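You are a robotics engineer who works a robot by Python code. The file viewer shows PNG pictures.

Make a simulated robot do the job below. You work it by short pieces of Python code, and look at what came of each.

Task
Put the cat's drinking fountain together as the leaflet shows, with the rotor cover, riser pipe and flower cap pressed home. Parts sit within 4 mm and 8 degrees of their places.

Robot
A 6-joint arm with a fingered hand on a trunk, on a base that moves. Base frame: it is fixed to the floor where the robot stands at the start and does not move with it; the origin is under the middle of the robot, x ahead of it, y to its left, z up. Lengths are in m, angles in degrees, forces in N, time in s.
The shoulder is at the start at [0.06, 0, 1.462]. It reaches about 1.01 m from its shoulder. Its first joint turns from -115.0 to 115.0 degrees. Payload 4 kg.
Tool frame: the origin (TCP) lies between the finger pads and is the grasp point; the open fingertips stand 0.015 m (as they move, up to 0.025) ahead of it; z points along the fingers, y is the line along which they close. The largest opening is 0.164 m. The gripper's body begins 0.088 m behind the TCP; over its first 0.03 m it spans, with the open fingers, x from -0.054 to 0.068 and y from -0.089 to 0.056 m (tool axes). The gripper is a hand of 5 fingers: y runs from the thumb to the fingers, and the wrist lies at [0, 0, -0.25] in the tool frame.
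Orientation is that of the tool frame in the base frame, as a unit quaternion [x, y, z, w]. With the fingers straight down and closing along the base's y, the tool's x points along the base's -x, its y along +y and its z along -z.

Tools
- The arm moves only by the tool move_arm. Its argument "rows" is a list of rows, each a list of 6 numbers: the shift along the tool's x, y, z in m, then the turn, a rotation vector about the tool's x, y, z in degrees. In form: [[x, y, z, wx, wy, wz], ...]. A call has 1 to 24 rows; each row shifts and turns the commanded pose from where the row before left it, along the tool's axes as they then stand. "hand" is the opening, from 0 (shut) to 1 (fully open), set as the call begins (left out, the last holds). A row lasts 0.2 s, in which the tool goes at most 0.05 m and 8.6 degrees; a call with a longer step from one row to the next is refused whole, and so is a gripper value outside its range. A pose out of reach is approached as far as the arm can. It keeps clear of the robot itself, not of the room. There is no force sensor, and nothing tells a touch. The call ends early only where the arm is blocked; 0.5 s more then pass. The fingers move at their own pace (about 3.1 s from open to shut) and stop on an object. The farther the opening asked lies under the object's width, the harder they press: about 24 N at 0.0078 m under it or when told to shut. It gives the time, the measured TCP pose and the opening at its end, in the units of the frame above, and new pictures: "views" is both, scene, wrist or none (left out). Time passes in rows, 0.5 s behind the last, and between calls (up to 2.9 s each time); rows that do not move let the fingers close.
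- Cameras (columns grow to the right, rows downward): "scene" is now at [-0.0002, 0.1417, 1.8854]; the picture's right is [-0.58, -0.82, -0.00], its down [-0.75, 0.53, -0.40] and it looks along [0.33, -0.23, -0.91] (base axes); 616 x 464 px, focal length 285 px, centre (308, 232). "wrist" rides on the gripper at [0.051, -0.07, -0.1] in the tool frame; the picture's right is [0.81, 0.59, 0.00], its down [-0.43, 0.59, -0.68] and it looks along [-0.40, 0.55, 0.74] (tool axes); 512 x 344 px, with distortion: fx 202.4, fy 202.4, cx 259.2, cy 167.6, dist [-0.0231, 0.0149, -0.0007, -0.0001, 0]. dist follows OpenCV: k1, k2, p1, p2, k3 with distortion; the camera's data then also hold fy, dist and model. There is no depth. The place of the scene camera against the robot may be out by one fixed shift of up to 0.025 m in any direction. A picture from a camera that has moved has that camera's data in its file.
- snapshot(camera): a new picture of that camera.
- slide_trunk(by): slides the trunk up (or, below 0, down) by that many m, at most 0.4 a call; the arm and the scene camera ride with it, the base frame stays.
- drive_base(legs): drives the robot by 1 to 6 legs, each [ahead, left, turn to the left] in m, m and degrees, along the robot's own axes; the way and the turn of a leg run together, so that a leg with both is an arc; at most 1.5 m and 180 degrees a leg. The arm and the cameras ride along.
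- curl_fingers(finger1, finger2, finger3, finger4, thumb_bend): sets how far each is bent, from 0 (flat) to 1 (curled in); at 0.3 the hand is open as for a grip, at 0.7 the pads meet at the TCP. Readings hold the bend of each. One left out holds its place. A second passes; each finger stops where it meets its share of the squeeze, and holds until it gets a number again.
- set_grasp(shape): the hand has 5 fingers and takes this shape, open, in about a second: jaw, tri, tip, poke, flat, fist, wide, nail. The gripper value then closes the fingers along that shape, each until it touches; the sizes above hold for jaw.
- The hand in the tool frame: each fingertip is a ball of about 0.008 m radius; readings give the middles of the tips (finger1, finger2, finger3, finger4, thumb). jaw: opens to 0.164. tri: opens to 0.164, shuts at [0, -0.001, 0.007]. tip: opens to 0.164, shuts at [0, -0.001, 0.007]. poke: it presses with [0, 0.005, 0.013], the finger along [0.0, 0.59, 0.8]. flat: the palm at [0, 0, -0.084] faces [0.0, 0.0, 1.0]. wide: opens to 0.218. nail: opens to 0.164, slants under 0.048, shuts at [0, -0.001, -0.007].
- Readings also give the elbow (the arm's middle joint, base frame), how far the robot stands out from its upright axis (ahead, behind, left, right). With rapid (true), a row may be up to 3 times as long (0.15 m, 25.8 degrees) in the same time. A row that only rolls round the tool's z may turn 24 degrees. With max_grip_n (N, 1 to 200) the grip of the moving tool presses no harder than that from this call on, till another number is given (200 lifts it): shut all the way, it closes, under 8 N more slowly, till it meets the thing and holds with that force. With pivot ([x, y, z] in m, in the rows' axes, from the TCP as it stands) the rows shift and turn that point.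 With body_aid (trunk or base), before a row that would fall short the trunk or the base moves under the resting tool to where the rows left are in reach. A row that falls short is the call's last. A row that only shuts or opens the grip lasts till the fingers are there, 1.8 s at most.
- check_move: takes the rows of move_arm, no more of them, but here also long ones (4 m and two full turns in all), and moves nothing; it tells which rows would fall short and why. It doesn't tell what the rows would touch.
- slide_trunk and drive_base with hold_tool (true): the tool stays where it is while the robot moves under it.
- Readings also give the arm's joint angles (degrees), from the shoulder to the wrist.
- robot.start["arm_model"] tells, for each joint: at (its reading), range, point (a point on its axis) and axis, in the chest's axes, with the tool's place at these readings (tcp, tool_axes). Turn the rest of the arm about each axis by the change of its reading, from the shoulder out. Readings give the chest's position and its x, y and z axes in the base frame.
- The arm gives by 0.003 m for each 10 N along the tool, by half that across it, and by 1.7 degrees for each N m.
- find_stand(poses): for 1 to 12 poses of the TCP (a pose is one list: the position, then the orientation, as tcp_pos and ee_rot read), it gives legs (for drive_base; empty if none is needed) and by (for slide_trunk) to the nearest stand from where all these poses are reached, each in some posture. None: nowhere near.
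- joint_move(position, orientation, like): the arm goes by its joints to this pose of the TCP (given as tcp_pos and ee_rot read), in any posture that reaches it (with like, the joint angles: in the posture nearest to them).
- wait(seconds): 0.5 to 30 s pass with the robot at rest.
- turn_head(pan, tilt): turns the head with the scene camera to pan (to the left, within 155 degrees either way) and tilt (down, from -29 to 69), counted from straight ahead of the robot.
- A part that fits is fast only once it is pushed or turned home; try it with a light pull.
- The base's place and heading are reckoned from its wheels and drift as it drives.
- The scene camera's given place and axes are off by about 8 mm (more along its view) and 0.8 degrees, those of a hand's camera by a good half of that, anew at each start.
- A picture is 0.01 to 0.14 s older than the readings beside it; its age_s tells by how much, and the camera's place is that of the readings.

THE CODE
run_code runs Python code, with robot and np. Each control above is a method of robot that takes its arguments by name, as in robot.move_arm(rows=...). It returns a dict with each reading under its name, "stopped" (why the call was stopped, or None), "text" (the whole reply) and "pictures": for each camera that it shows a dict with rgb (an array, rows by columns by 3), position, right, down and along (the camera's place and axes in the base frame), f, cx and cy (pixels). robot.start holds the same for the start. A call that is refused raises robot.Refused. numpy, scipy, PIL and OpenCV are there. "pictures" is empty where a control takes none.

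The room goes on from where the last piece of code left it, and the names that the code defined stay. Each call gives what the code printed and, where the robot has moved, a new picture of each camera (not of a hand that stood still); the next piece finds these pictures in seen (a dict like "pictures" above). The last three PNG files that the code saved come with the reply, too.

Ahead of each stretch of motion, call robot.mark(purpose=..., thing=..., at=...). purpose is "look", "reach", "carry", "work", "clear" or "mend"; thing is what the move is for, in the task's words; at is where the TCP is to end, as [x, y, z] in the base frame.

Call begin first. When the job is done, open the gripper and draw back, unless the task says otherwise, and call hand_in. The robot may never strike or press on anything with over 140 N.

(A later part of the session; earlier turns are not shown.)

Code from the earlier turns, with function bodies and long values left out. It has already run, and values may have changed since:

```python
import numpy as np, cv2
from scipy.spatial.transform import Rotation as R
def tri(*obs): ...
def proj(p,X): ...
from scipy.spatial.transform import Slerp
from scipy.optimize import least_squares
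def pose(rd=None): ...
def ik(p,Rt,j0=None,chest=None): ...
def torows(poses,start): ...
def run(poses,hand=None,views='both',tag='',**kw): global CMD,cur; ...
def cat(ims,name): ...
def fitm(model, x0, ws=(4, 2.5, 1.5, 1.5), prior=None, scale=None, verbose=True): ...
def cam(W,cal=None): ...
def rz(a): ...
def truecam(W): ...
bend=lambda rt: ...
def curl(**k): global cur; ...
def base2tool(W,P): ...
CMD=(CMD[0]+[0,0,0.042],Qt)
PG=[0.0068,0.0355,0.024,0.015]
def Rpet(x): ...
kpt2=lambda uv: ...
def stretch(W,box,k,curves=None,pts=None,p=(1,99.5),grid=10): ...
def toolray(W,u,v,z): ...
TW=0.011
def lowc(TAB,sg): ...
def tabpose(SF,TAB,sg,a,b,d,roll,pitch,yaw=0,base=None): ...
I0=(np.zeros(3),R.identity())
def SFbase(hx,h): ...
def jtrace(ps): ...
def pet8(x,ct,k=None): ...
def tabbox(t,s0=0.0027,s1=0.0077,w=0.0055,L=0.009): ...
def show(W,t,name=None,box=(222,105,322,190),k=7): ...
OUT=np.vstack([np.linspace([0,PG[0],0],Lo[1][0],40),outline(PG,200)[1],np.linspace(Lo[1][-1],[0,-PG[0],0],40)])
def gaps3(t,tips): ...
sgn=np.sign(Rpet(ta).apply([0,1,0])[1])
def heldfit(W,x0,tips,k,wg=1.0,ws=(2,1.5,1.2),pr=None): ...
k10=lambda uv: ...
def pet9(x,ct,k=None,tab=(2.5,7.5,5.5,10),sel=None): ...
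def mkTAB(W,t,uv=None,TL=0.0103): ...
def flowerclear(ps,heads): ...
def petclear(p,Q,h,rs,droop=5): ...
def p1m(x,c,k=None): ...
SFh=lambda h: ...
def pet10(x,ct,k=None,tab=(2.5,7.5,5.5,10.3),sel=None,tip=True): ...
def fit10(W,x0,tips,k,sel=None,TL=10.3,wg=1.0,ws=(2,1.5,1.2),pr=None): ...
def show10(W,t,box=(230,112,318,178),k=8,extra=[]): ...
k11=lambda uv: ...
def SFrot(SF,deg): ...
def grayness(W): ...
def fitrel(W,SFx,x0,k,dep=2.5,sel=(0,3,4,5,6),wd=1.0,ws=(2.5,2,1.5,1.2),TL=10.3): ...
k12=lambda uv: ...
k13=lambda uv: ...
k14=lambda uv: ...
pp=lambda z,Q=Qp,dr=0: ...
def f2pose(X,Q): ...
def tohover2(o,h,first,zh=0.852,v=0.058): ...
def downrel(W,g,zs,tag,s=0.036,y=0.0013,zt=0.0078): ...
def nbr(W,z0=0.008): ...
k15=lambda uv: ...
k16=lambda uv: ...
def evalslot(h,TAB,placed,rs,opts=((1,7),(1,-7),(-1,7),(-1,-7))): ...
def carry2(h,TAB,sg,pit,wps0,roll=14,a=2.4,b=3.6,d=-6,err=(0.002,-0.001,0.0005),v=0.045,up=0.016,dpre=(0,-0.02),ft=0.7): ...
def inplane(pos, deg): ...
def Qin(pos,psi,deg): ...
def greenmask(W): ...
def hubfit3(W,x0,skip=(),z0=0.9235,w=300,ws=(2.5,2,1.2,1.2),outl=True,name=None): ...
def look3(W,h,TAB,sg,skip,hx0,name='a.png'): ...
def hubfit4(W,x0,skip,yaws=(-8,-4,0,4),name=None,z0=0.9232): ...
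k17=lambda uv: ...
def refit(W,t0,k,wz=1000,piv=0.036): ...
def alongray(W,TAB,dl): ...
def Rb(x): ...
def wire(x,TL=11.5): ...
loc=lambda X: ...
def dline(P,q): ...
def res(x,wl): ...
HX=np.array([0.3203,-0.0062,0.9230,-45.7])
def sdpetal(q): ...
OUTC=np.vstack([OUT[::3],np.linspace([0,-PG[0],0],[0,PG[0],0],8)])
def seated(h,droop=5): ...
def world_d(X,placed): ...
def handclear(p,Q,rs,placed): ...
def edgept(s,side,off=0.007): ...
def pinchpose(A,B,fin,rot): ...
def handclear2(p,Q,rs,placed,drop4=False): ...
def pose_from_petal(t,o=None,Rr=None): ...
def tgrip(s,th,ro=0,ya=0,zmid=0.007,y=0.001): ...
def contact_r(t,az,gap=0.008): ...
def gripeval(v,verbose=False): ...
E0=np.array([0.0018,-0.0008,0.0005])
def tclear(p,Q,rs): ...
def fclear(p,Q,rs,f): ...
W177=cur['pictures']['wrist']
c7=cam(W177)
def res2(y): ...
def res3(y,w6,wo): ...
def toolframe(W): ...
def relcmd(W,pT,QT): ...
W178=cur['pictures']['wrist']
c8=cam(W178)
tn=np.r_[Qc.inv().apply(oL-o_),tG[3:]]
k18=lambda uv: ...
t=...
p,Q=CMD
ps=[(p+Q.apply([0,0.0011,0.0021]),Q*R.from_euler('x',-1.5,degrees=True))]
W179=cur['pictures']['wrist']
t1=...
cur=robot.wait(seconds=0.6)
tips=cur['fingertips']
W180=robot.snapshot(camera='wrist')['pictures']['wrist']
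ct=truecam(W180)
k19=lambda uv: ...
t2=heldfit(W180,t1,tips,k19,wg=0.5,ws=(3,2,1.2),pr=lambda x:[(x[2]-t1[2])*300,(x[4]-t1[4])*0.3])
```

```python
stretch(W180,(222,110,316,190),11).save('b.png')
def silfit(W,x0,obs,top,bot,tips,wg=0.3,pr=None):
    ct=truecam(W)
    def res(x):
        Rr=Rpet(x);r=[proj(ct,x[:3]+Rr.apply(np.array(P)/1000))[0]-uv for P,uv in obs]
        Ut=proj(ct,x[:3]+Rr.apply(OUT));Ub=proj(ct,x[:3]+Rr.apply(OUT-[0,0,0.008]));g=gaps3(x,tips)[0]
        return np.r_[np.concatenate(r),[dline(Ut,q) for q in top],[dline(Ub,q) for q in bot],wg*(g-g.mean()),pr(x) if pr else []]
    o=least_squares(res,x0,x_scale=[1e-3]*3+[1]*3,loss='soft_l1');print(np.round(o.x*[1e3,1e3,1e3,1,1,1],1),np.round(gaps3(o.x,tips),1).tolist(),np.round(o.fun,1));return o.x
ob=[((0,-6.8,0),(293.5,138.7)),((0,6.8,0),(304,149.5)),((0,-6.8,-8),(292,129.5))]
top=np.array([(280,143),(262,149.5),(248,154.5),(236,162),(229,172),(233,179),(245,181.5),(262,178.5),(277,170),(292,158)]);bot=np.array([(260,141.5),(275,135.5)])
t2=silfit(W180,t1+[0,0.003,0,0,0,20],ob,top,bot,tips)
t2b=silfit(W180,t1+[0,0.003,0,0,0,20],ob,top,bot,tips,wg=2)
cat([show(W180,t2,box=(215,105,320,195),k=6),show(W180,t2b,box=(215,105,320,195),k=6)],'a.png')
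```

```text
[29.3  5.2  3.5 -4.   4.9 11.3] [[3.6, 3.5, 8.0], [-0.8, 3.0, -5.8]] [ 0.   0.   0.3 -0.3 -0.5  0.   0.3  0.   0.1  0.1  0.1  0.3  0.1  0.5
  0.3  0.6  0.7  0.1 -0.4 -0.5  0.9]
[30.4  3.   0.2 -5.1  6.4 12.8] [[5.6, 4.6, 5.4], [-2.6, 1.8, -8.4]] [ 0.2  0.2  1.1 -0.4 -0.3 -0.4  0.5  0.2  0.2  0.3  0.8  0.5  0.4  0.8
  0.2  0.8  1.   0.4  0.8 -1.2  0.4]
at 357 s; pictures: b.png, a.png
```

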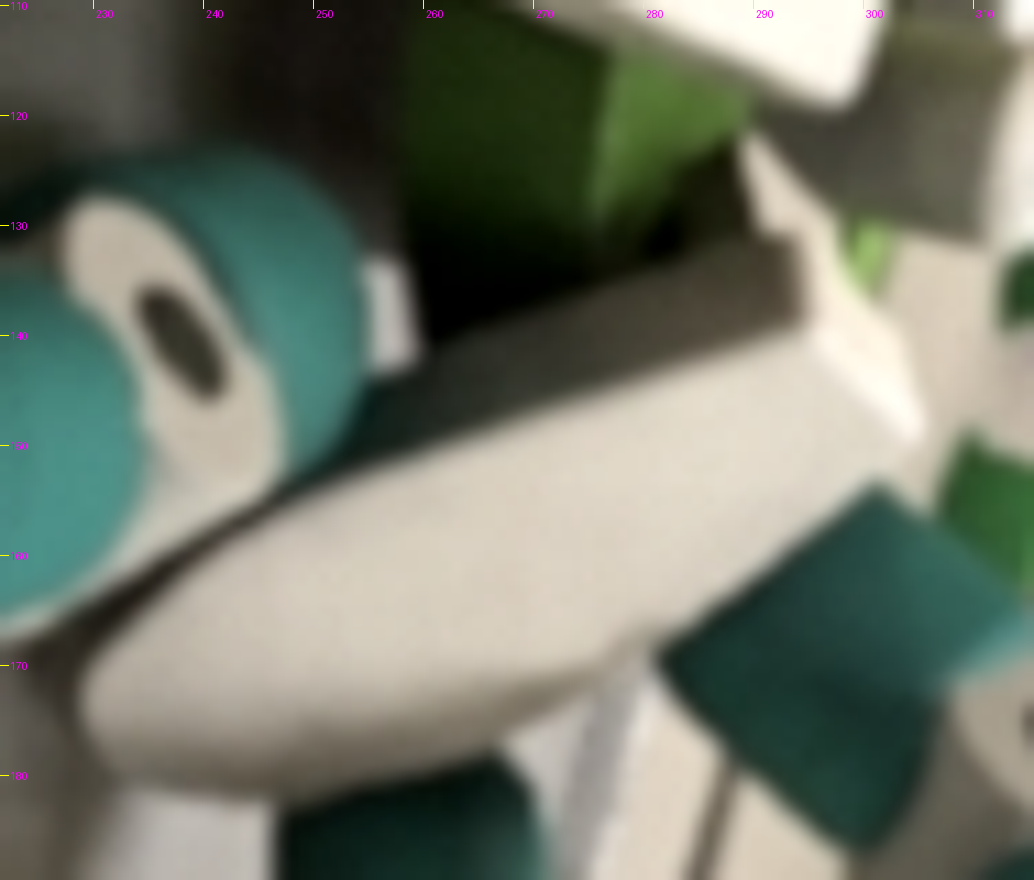

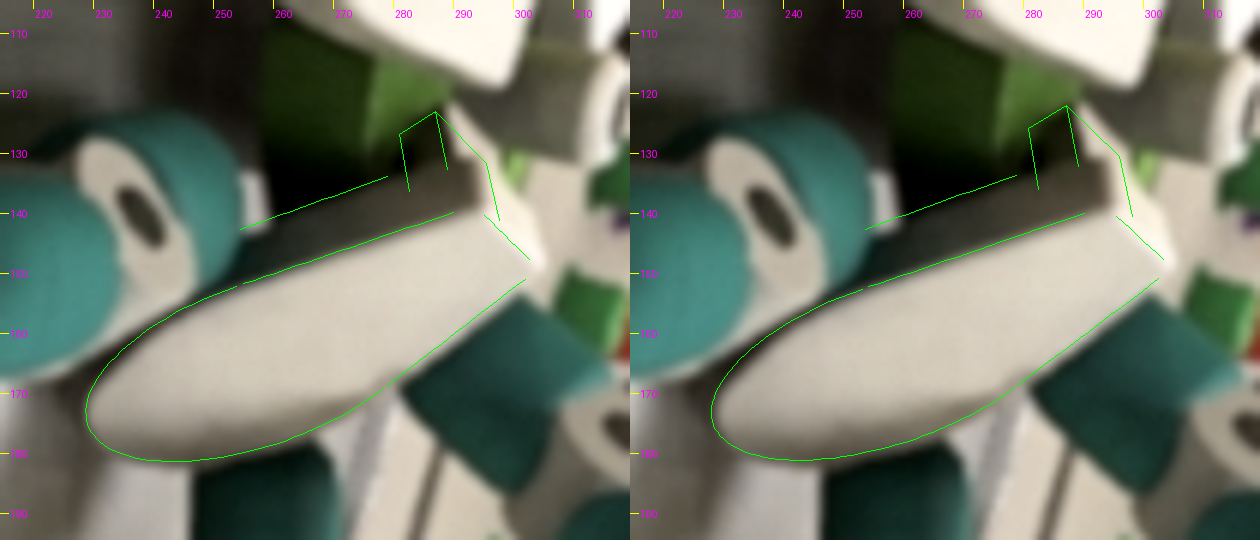

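```python
tH=0.5*(t2+t2b);TAB=mkTAB(W180,tH,TL=0.0115)
rsn=[0.118,0.0245,0.0284,0.118,0.0164];hS=-45.7
def evalslot2(h,TAB,placed,rs,opts):
    SFb=SFbase(HX,h)
    for sg_,pit in opts:
        ins=[tabpose(SFb,TAB,sg_,*q,base=I0) for q in ((0.5,3,-6,13,pit),(0.4,0.1,2.5,13,pit),(0.5,0.6,5,5,pit*0.4),(0.5,0.4,8.5,0,1))]
        j=np.array([-15,60,0,135,0,-15,-75-h]);js=[]
        for p,Q in ins[::-1]: j,e=ik(p,Q,j0=j);js.append([int(v) for v in j[3:]])
        print(h,sg_,pit,js[::-1]);
        for p,Q in (ins[1],ins[-1]): print('    ',handclear2(p,Q,rs,placed))
evalslot2(hS,TAB,[-225,-105],rsn,((-1,5),(-1,-5),(1,5)))
```

```text
-45.7 -1 5 [[133, 7, -8, -37], [131, 7, -8, -36], [136, -3, -22, -28], [137, -7, -31, -27]]
     {'pipe': (23.4, 2), 'hub': (8.5, 2), 'lid': (38.7, 3), -225: (22.1, 1), -105: (10.0, 5)}
     {'pipe': (18.1, 2), 'hub': (4.6, 2), 'lid': (30.9, 1), -225: (16.1, 1), -105: (-0.6, 5)}
-45.7 -1 -5 [[136, 32, -18, -54], [134, 31, -18, -54], [137, 5, -26, -34], [137, -7, -31, -27]]
     {'pipe': (20.3, 2), 'hub': (8.7, 2), 'lid': (36.2, 1), -225: (15.2, 1), -105: (11.1, 5)}
     {'pipe': (18.1, 2), 'hub': (4.6, 2), 'lid': (30.9, 1), -225: (16.1, 1), -105: (-0.6, 5)}
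-45.7 1 5 [[140, -28, -43, -23], [139, -28, -44, -24], [139, -14, -37, -25], [137, -7, -31, -27]]
     {'pipe': (19.0, 2), 'hub': (13.4, 2), 'lid': (33.2, 5), -225: (21.5, 1), -105: (-2.5, 5)}
     {'pipe': (18.0, 2), 'hub': (4.5, 2), 'lid': (30.9, 1), -225: (16.3, 1), -105: (-0.6, 5)}
at 357 s; pictures: none, as the robot has not moved
```

```python
sg=-1;SFb=SFbase(HX,hS)
def petalpts(t,TL=0.0115):
    B=np.vstack([OUTC,OUTC-[0,0,0.008],[[s,w,-0.008-z] for s in(0.0025,0.0075) for w in(-0.0055,0,0.0055) for z in(TL/2,TL)]]);return t[:3]+Rpet(t).apply(B)
PP=petalpts(tH)
def petalclear(p,Q,placed,PP):
    d=world_d(p+Q.apply(PP),placed);return {k:round(float(v.min()*1000),1) for k,v in d.items()}
oc,Qc=toolframe(W180);dE=oc-CMD[0];print('true - cmd',np.round(dE*1e3,1))
pf,Qf=tabpose(SFb,TAB,sg,2.2,3.2,-6.5,13,5,base=I0)
Lc=lowc(TAB,sg);L0=oc+Qc.apply(Lc);Lf=pf+Qf.apply(Lc);print(loc(L0),loc(Lf))
Qm=tabpose(SFb,TAB,sg,2.2,3.2,-6.5,2,8,base=I0)[1]
sl=Slerp([0,0.85,1],R.concatenate([CMD[1],Qm,Qf]))
ps=[]
for f,up in ((0,0.004),(0,0.011),(0.05,0.015),(0.14,0.017),(0.24,0.016),(0.34,0.015),(0.44,0.013),(0.54,0.011),(0.64,0.009),(0.74,0.008),(0.83,0.007),(0.9,0.005),(0.96,0.0025),(1,0)):
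    Q=sl(f);L=L0+(Lf-L0)*f+[0,0,up]+rz(hS).apply([0.003*np.sin(np.pi*f),0,0]);ps.append((L-Q.apply(Lc),Q))
for p_,Q_ in ps: print(petalclear(p_,Q_,[-225,-105],PP),{k:v[0] for k,v in handclear2(p_,Q_,rsn,[-225,-105]).items()})
ps=[(p_-(dE*(1-min(1,i/8))+E0*min(1,i/8)),Q_) for i,(p_,Q_) in enumerate(ps)]
print(jtrace(ps),np.round(np.linalg.norm(np.array(torows(ps,CMD))[:,3:],axis=1),1));print(robot.check_move(rows=torows(ps,CMD))['text'])
```

```text
true - cmd [0.4 1.8 1.6]
[11.6  2.3  3.8] [20.5  2.3  7.4]
{'pipe': 2.7, 'hub': 1.2, 'lid': 5.9, -225: 25.2, -105: 0.7} {'pipe': 19.2, 'hub': 3.9, 'lid': 5.1, -225: 38.1, -105: 14.7}
{'pipe': 2.7, 'hub': 4.3, 'lid': 12.9, -225: 26.6, -105: 3.9} {'pipe': 19.3, 'hub': 3.9, 'lid': 5.1, -225: 39.4, -105: 12.5}
{'pipe': 5.1, 'hub': 8.3, 'lid': 18.7, -225: 28.7, -105: 6.6} {'pipe': 20.8, 'hub': 5.6, 'lid': 7.4, -225: 41.6, -105: 12.2}
{'pipe': 7.4, 'hub': 13.2, 'lid': 24.3, -225: 30.7, -105: 9.5} {'pipe': 22.9, 'hub': 9.5, 'lid': 10.4, -225: 44.2, -105: 12.3}
{'pipe': 7.6, 'hub': 16.7, 'lid': 27.8, -225: 31.3, -105: 10.0} {'pipe': 24.1, 'hub': 13.1, 'lid': 12.2, -225: 45.7, -105: 12.5}
{'pipe': 7.9, 'hub': 17.2, 'lid': 31.7, -225: 31.9, -105: 10.4} {'pipe': 25.0, 'hub': 16.2, 'lid': 12.7, -225: 46.8, -105: 13.0}
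{'pipe': 7.8, 'hub': 16.1, 'lid': 34.0, -225: 31.9, -105: 9.9} {'pipe': 25.2, 'hub': 18.4, 'lid': 23.7, -225: 47.2, -105: 13.0}
{'pipe': 8.2, 'hub': 15.0, 'lid': 37.0, -225: 31.8, -105: 8.7} {'pipe': 25.0, 'hub': 20.0, 'lid': 35.4, -225: 47.1, -105: 12.8}
{'pipe': 8.6, 'hub': 13.8, 'lid': 40.6, -225: 31.7, -105: 7.2} {'pipe': 24.4, 'hub': 21.0, 'lid': 46.4, -225: 46.6, -105: 12.5}
{'pipe': 8.8, 'hub': 13.6, 'lid': 45.6, -225: 31.6, -105: 6.4} {'pipe': 23.9, 'hub': 22.2, 'lid': 49.3, -225: 46.1, -105: 12.6}
{'pipe': 8.9, 'hub': 12.9, 'lid': 48.9, -225: 31.5, -105: 5.5} {'pipe': 23.1, 'hub': 23.0, 'lid': 51.6, -225: 39.0, -105: 12.8}
{'pipe': 8.9, 'hub': 11.1, 'lid': 47.1, -225: 31.3, -105: 4.6} {'pipe': 22.2, 'hub': 21.4, 'lid': 52.5, -225: 35.7, -105: 13.5}
{'pipe': 8.2, 'hub': 8.9, 'lid': 44.9, -225: 31.0, -105: 3.5} {'pipe': 21.4, 'hub': 18.5, 'lid': 50.8, -225: 33.7, -105: 13.9}
{'pipe': 7.3, 'hub': 6.5, 'lid': 42.5, -225: 30.8, -105: 3.0} {'pipe': 20.9, 'hub': 15.7, 'lid': 48.4, -225: 31.6, -105: 13.4}
[[90, -145, -65, 65], [91, -145, -65, 64], [96, -143, -61, 64], [102, -140, -54, 64], [108, -136, -46, 62], [114, -130, -38, 60], [120, -120, -31, 54], [125, -105, -24, 44], [130, -82, -20, 27], [134, -54, -19, 5], [137, -29, -21, -12], [136, -18, -17, -17], [135, -7, -12, -25], [133, 7, -8, -36]] [0.  0.  3.6 6.4 7.1 7.1 7.1 7.1 7.1 7.1 6.4 4.6 4.6 3. ]
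every row is in reach
fingertips at the last pose, as now bent (base frame): [[0.249, 0.022, 0.961], [0.355, -0.016, 0.943], [0.378, -0.038, 0.944], [0.391, -0.148, 0.964], [0.336, -0.051, 0.945]]
at 357 s; pictures: scene, wrist
```

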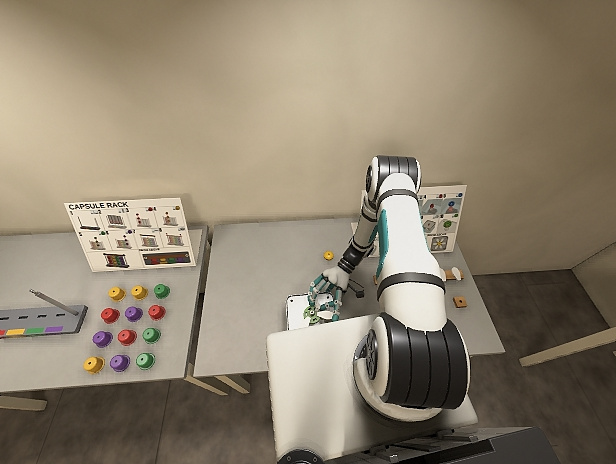

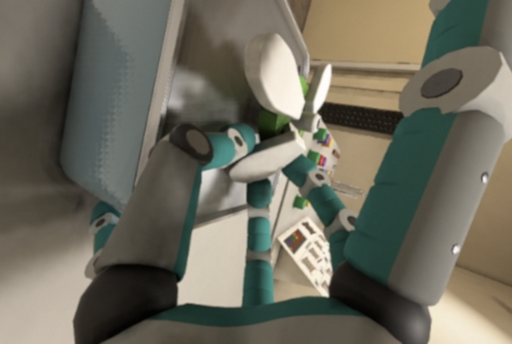

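```python
for i,k in((1,0.6),(2,1),(3,0.9),(4,0.7),(5,0.5),(6,0.3)): ps[i]=(ps[i][0]+k*rz(hS).apply([0.0025,0.002,0]),ps[i][1])
robot.mark(purpose='carry',thing='petal 3',at=ps[-1][0].tolist())
run(ps,views='wrist',tag='petal3 over slot b')
W181=cur['pictures']['wrist'];tips=cur['fingertips'];print(np.round(np.array(tips)[[1,2,4]]*1000,1).tolist())
cat([show(W180,tH,box=(215,105,320,195),k=6),show(W181,tH,box=(215,105,320,195),k=6)],'b.png')
hx,SF=look3(W181,hS,TAB,sg,[-225,-105,hS],HX)
```

```text
t 360.6 tcp [ 0.348  -0.0404  0.9527] err mm [ 1.8 -0.3  0.6] rot err [-0.   0.1  0. ] w 0.0999 j [-10.8, 55.2, 0.0, 133.0, 7.1, -7.7, -36.3] chest z 1.4399 stopped None
[[12.7, 21.0, 8.8], [-16.3, 23.2, 7.5], [0.2, -16.4, 7.1]]
fit [  0.3211  -0.0044   0.9218 -44.6856] n 87 med res px 0.09
hub [  0.3211  -0.0044   0.9218 -44.6856] state {'a': 3.8, 'b': 3.79, 'd': -7.29, 'pitch': 5.09, 'roll': 13.13, 'yaw': 0.76}
at 361 s; pictures: scene, wrist, b.png, a.png
```

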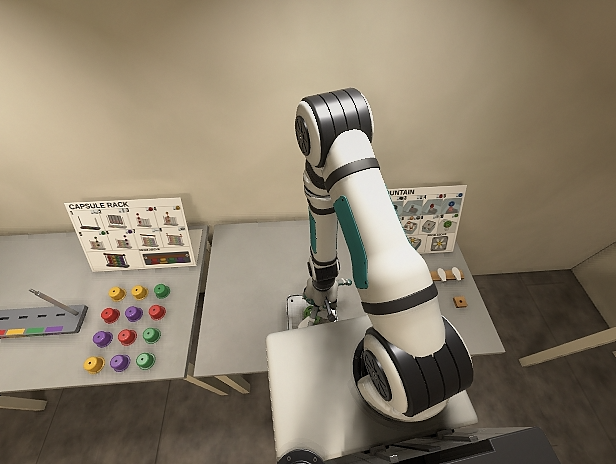

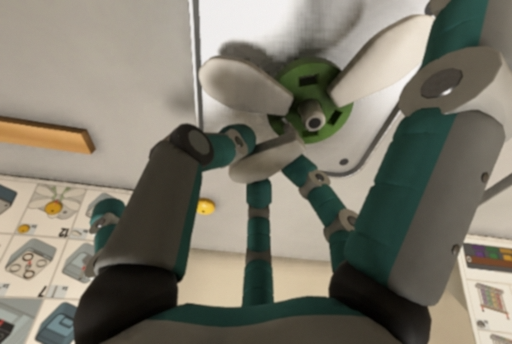

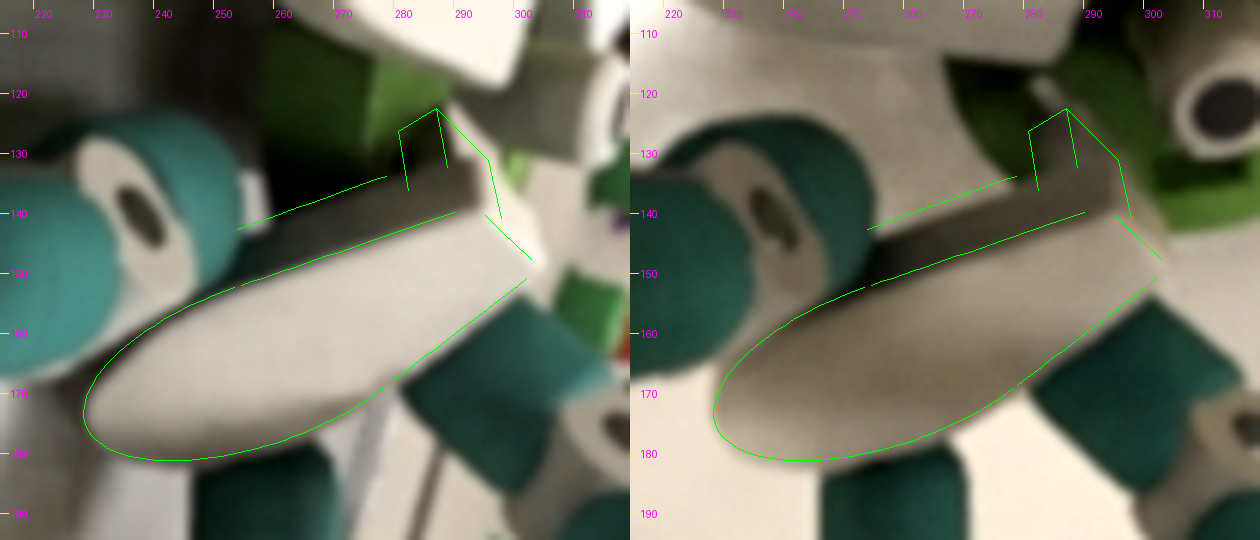

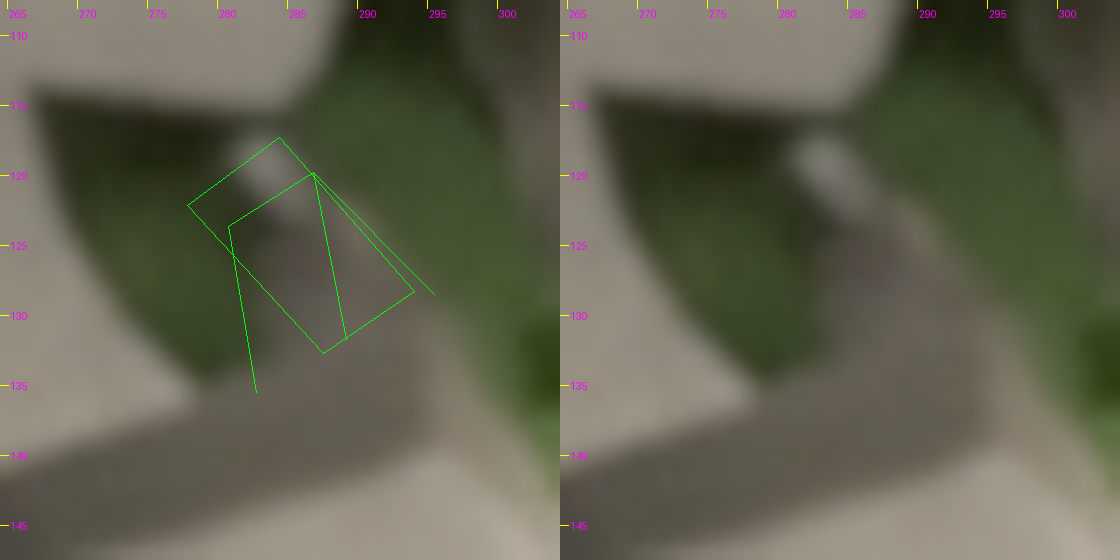

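```python
import inspect
print(TAB[0]*1000, TAB[1].as_euler('yxz',degrees=True), hx, sg, hS, TW)
hx,SF=look3(W181,hS,TAB,sg,[-225,-105],hx)
from PIL import Image
Image.fromarray(W181['rgb']).resize((1536,1032),Image.LANCZOS).save('b.png')
```

```text
[23.5689 -4.9939 20.4024] [ 5.6669 12.0685 -4.5432] [  0.3211  -0.0044   0.9218 -44.6856] -1 -45.7 0.011
fit [  0.321   -0.0045   0.922  -44.7705] n 91 med res px 0.1
hub [  0.321   -0.0045   0.922  -44.7705] state {'a': 3.81, 'b': 3.65, 'd': -7.11, 'pitch': 5.09, 'roll': 13.13, 'yaw': 0.67}
at 361 s; pictures: a.png, b.png
```

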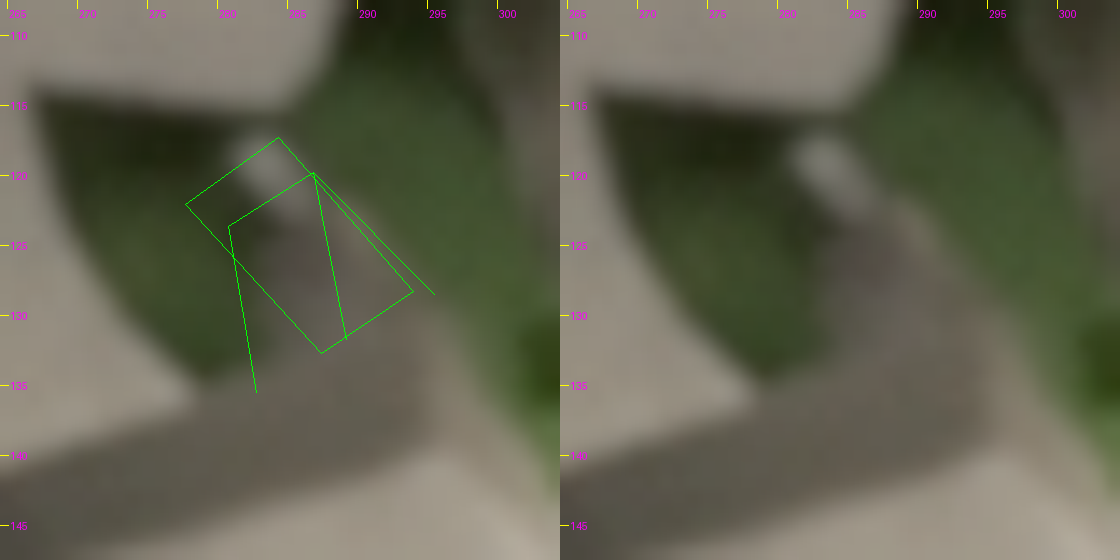

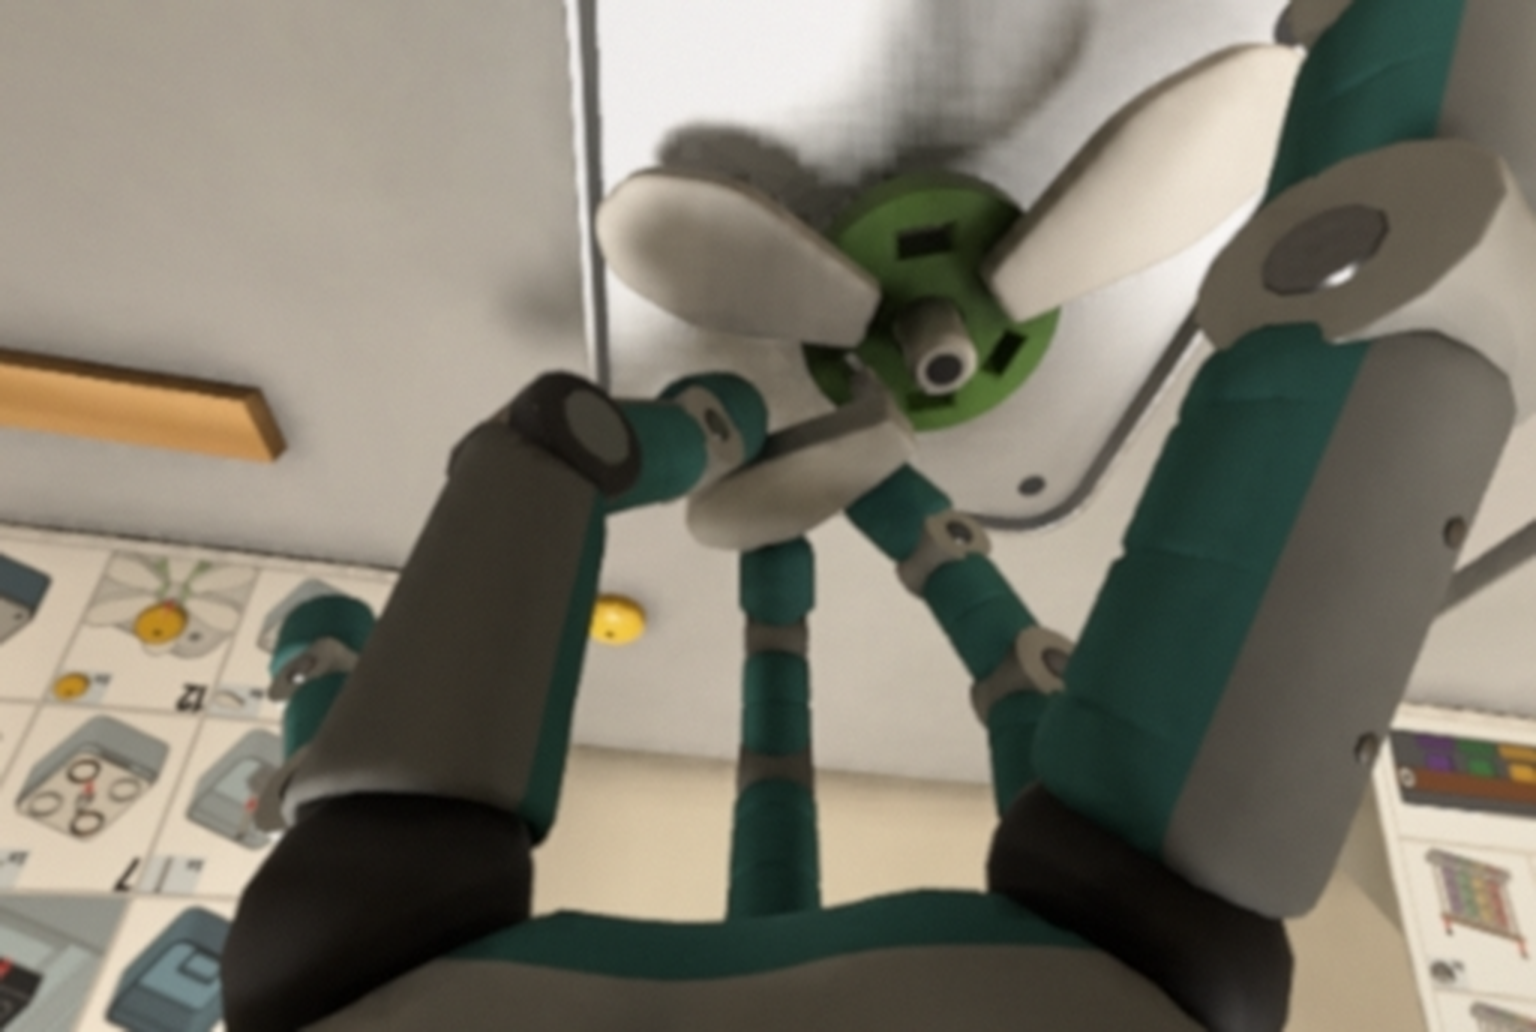

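```python
def tabcurves(W,TAB):
    ct=truecam(W);L,Rt=TAB
    return [proj(ct,L+Rt.apply(np.array(q)/1000)) for q in([[0,0,-10.3],[0,0,0],[5,0,0],[5,0,-10.3]],[[5,0,0],[5,11,0]])]
box=(268,108,308,148)
ims=[stretch(W,box,13,curves=cv,grid=5) for W,cv in((W179,None),(W180,None),(W181,None))]
cat(ims,'a.png')
ims=[stretch(W,box,13,curves=tabcurves(W,TAB)+[proj(truecam(W),P) for _,P,_,_ in pet8(tH,truecam(W))],grid=5) for W in(W179,W180,W181)]
cat(ims,'b.png')
print(tH*[1e3,1e3,1e3,1,1,1])
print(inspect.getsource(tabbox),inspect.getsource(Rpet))
```

```text
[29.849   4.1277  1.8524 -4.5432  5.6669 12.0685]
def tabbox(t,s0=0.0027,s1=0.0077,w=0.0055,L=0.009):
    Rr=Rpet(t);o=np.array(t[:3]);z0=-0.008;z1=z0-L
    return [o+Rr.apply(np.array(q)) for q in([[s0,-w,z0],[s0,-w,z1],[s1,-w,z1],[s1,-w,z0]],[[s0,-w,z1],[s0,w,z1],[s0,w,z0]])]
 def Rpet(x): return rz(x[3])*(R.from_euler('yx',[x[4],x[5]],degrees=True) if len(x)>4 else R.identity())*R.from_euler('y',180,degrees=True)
at 361 s; pictures: a.png, b.png
```

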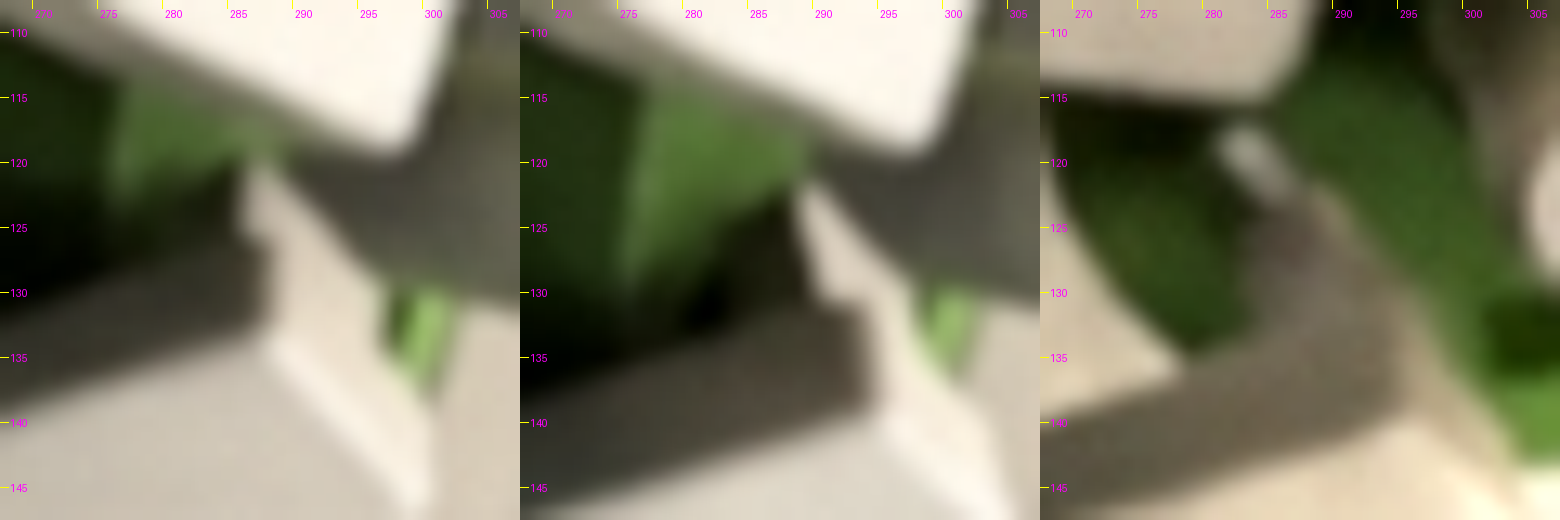

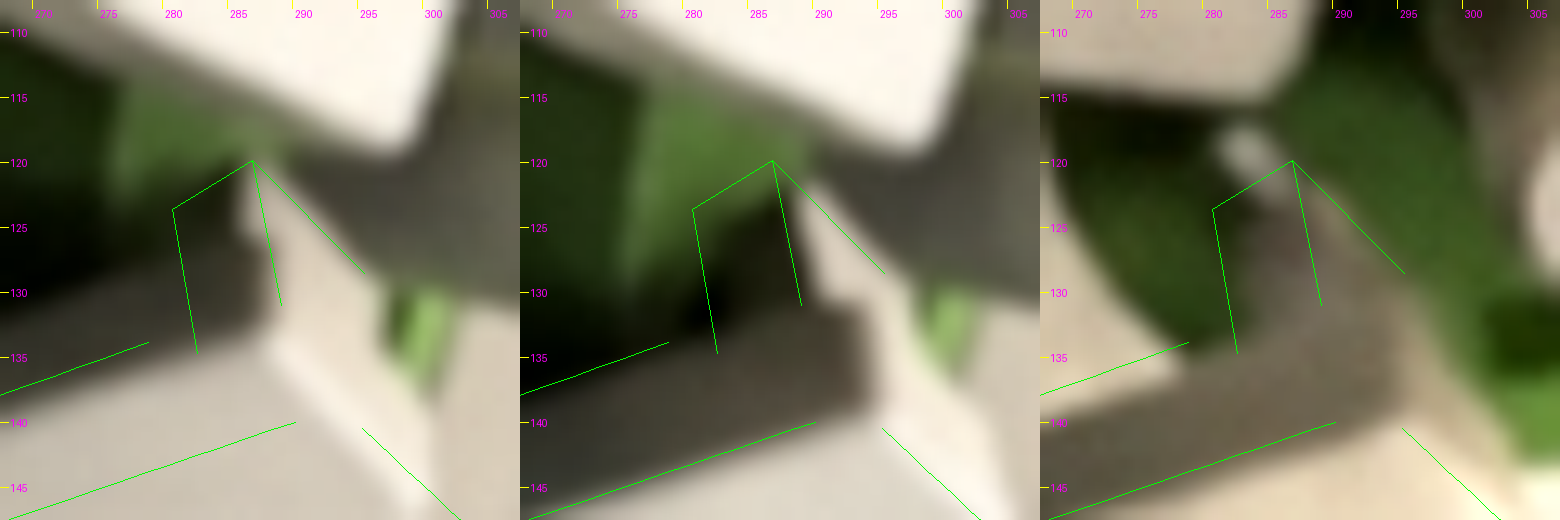

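```python
print(PG,sgn,OUT.shape)
cat([stretch(W,(222,105,322,190),8,grid=5) for W in (W180,W181)],'a.png')
print(np.array(cur['fingertips'])*1000)
```

```text
[0.0068, 0.0355, 0.024, 0.015] 1.0 (280, 3)
[[ 112.1  -36.1  -10.4]
 [  12.7   21.     8.8]
 [ -16.3   23.2    7.5]
 [-109.4  -36.4   -9.9]
 [   0.2  -16.4    7.1]]
at 361 s; pictures: a.png
```

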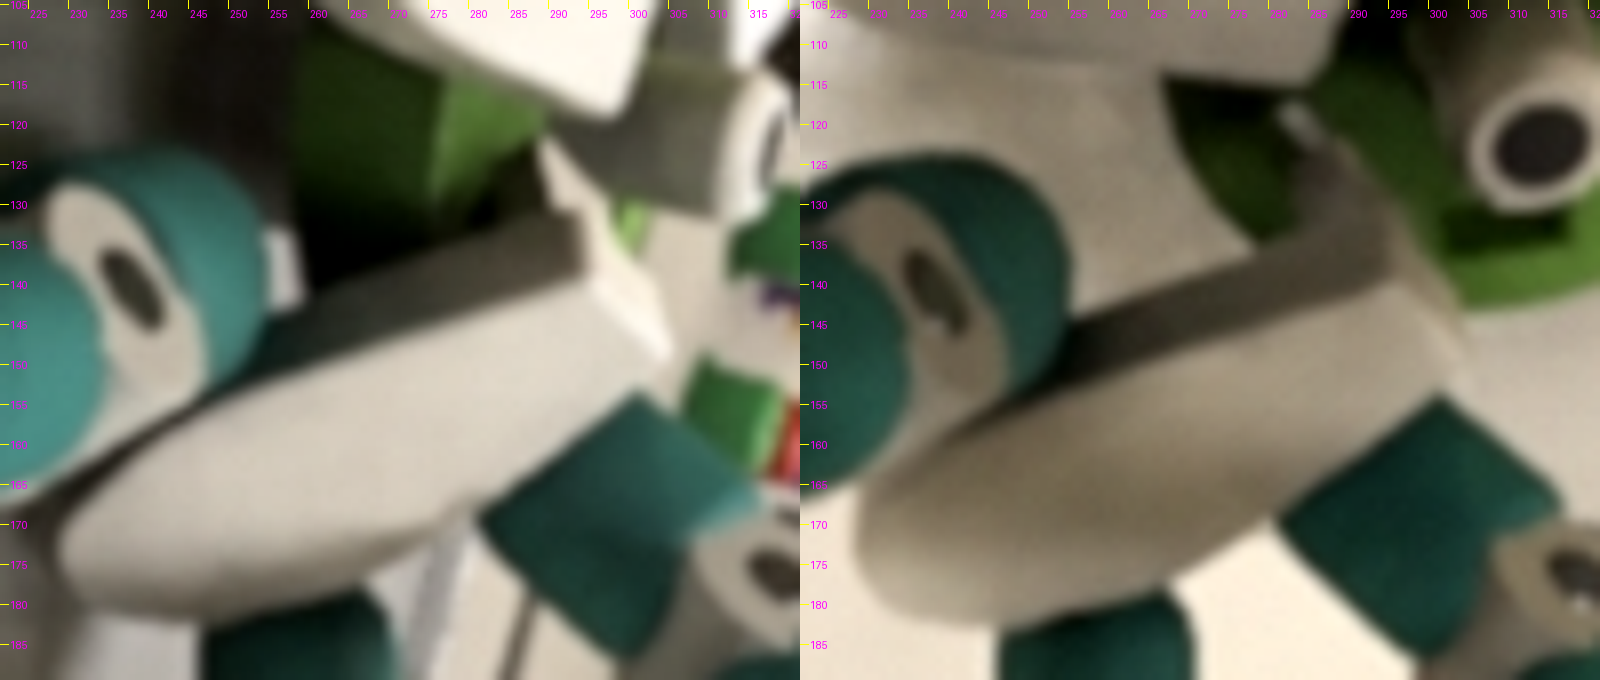

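```python
tips=cur['fingertips']
ct=truecam(W180)
print(proj(ct,tH[:3]+Rpet(tH).apply(np.array([[0,6.8,0],[0,-6.8,0],[0,-6.8,-8],[2.5,-5.5,-18.3],[7.5,-5.5,-18.3]])/1000)))
res_=[]
for TL in (10.3,11.5):
  obs=[((0,-6.8,0),(294.7,139.2)),((0,-6.8,-8),(293.7,130.5)),((0,6.8,0),(305.3,149.6)),((2.5,-5.5,-8-TL),(288.3,120.6)),((7.5,-5.5,-8-TL),(282.3,124.6))]
  top=[(260,149.9),(270,146.5),(280,143.4),(250,154),(240,160),(228.6,172.5),(235,180.5),(245,182),(270,175.3),(278,169.6)]
  bot=[(260,141.8),(270,138.2),(280,135)]
  for wg in (0.3,1.0):
    x=silfit(W180,tH,obs,top,bot,tips,wg=wg);res_.append(x)
x=res_[1]
x2=fitm(lambda x:pet10(x,ct,kpt2,sel=[1,2,4,5,6]),x,ws=(1.5,1.2,1.2),scale=[1e-3]*3+[1]*3)
print(np.round(x2*[1e3,1e3,1e3,1,1,1],1),gaps3(x2,tips))
cat([stretch(W180,(222,105,322,190),8,grid=5,curves=[proj(ct,P) for _,P,_,_ in pet10(q,ct)]) for q in (x,x2)],'a.png')
```

```text
[[304.696  149.1885]
 [293.6008 138.8192]
 [291.61   129.3163]
 [287.1542 121.096 ]
 [281.003  124.8869]]
[30.5  4.4  1.3 -3.6  5.2 11.9] [[4.6, 4.0, 6.3], [-2.5, 1.5, -7.7]] [ 0.3 -0.1 -0.7 -0.9  0.5  0.1  0.   0.8 -0.2  0.5  0.7  0.8  0.6  0.1
  0.6  0.   0.1  0.3  0.2  0.6  0.8  0.6  0.9 -0.1 -0.3  0.4]
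[30.8  3.7  0.1 -3.9  5.7 12.2] [[5.3, 4.7, 5.5], [-3.2, 1.0, -8.5]] [ 0.4 -0.  -0.7 -1.   0.7  0.2  0.1  0.5 -0.2  0.3  0.8  0.9  0.7  0.1
  0.7  0.3  0.2  0.3  0.2  0.7  0.9  0.7  1.   0.1 -0.5  0.3]
[30.   5.7  2.9 -2.5  4.3 11.1] [[3.6, 3.4, 7.5], [-1.6, 2.0, -6.4]] [ 0.5 -0.1 -0.6 -0.6  0.2  0.4 -0.1  0.3 -0.3 -0.   0.6  0.7  0.6  0.1
  0.7  0.1  0.1  0.2  0.1  0.7  0.6  0.4  0.6 -0.4 -0.4  0.8]
[30.5  4.2  0.6 -3.1  5.2 11.4] [[5.0, 4.5, 5.8], [-3.2, 0.9, -8.1]] [ 0.4  0.1 -0.6 -0.7  0.5  0.6  0.  -0.2 -0.3 -0.5  0.7  0.8  0.7  0.
  0.9  0.6  0.4  0.1  0.   0.8  0.8  0.6  0.7 -0.1 -0.6  0.7]
fit [ 0.0306  0.003  -0.0007 -5.9646  6.9648 10.8691] n 93 med res px 0.17
[30.6  3.  -0.7 -6.   7.  10.9] (array([5.0936, 3.8783, 6.0325]), array([-3.8807,  0.7572, -8.3928]))
at 361 s; pictures: a.png
```

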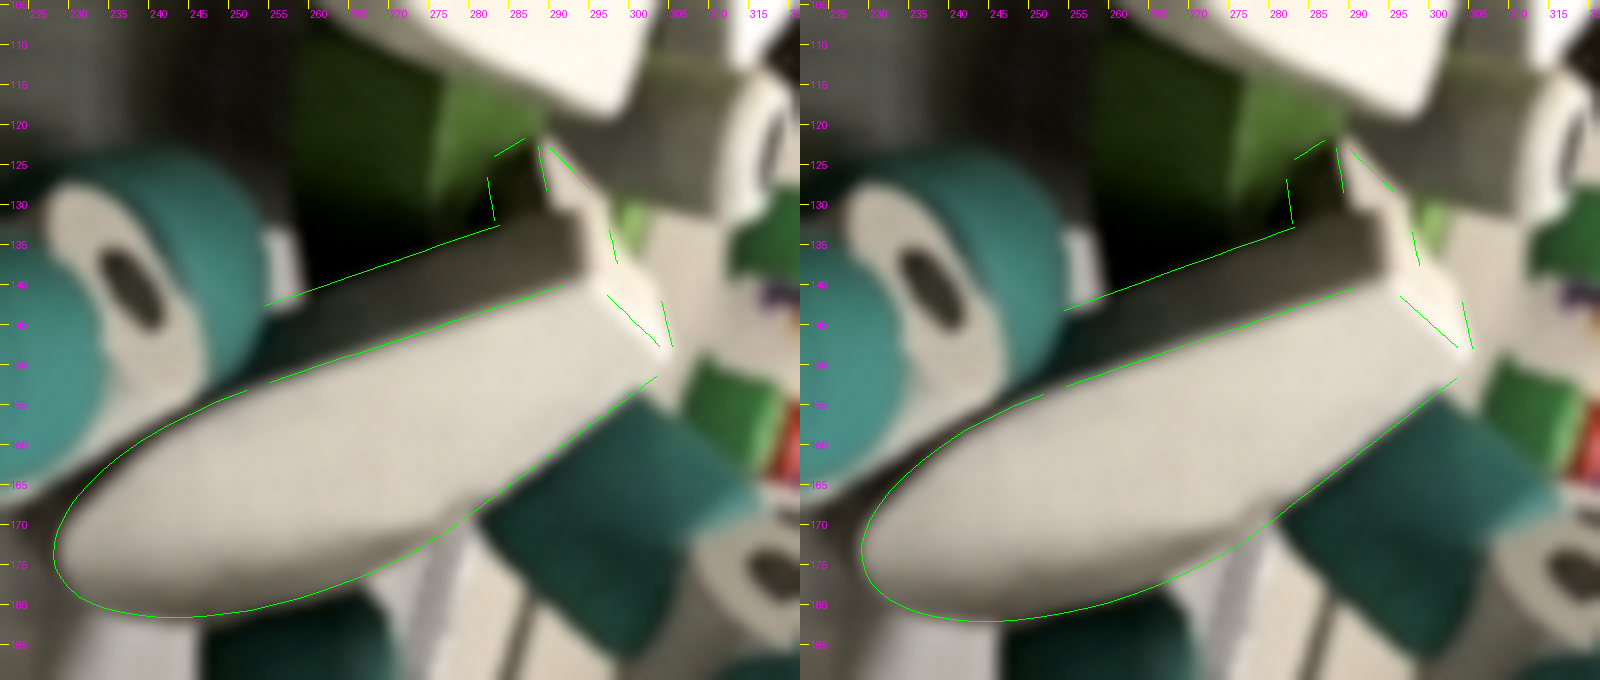

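```python
L2=toolray(W181,282.4,125.1,0.0198);print(L2*1e3)
TAB=(L2,TAB[1])
hx,SF=look3(W181,hS,TAB,sg,[-225,-105],hx)
print(CMD[0],pose()[0],(CMD[1].inv()*pose()[1]).as_rotvec(degrees=True))
for s in [(1.6,2.4,0),(0.5,2.2,1.1),(0.4,0.3,1.9)]:
    P=tabpose(SF,TAB,sg,*s,13,5);print(np.round(P[0],4),np.round((CMD[1].inv()*P[1]).as_rotvec(degrees=True),1))
```

```text
[24.0046 -3.719  19.8   ]
fit [  0.321   -0.0045   0.922  -44.7764] n 91 med res px 0.1
hub [  0.321   -0.0045   0.922  -44.7764] state {'a': 4.14, 'b': 2.32, 'd': -7.68, 'pitch': 5.09, 'roll': 13.13, 'yaw': 0.67}
[ 0.3462 -0.0401  0.9521] [ 0.348  -0.0404  0.9527] [ 0.063   0.0285 -0.0445]
[ 0.3482 -0.0419  0.9444] [-0.1 -0.1 -0.7]
[ 0.3491 -0.0425  0.9433] [-0.1 -0.1 -0.7]
[ 0.3506 -0.0412  0.9425] [-0.1 -0.1 -0.7]
at 361 s; pictures: a.png
```

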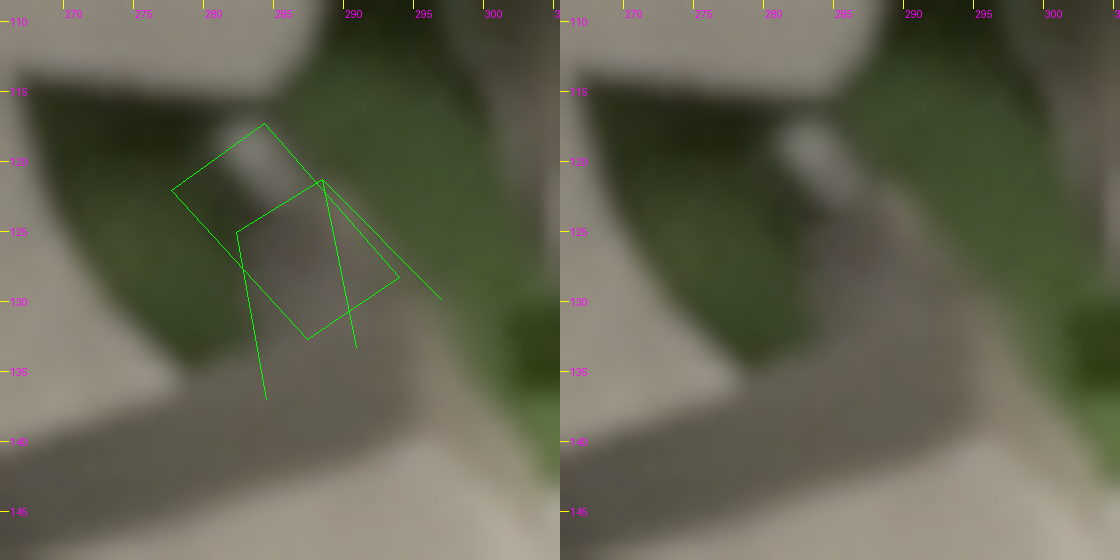

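```python
I0=CMD
seq=[(3.0,2.6,-4),(2.0,2.6,-0.8),(1.4,2.5,0.2),(0.8,2.4,0.8),(0.3,2.2,1.2),(0.3,1.3,1.6),(0.3,0.4,1.9)]
ps=[tabpose(SF,TAB,sg,*s,13,5,base=I0) for s in seq]
robot.mark(purpose='carry',thing='petal 3',at=[float(v) for v in ps[-1][0]])
run(ps,views='wrist');W182=cur['pictures']['wrist']
print(np.array(cur['fingertips'])*1000)
hx2,SF2=look3(W182,hS,TAB,sg,[-225,-105],hx)
cat([stretch(W,(222,95,322,180),8,grid=5) for W in (W181,W182)],'b.png')
```

```text
t 362.2 tcp [ 0.3526 -0.0414  0.9419] err mm [ 2.  -0.  -0.6] rot err [-0.1 -0.1 -0.1] w 0.0999 j [-10.6, 57.2, 0.0, 131.4, 8.1, -8.5, -38.1] chest z 1.4399 stopped None
[[ 112.1  -36.1  -10.4]
 [  12.7   21.     8.8]
 [ -16.3   23.2    7.5]
 [-109.4  -36.4   -9.9]
 [   0.2  -16.4    7.1]]
fit [  0.321   -0.0052   0.9213 -45.2059] n 91 med res px 0.11
hub [  0.321   -0.0052   0.9213 -45.2059] state {'a': -0.48, 'b': 0.06, 'd': 3.38, 'pitch': 4.82, 'roll': 12.92, 'yaw': -0.15}
at 362 s; pictures: scene, wrist, a.png, b.png
```

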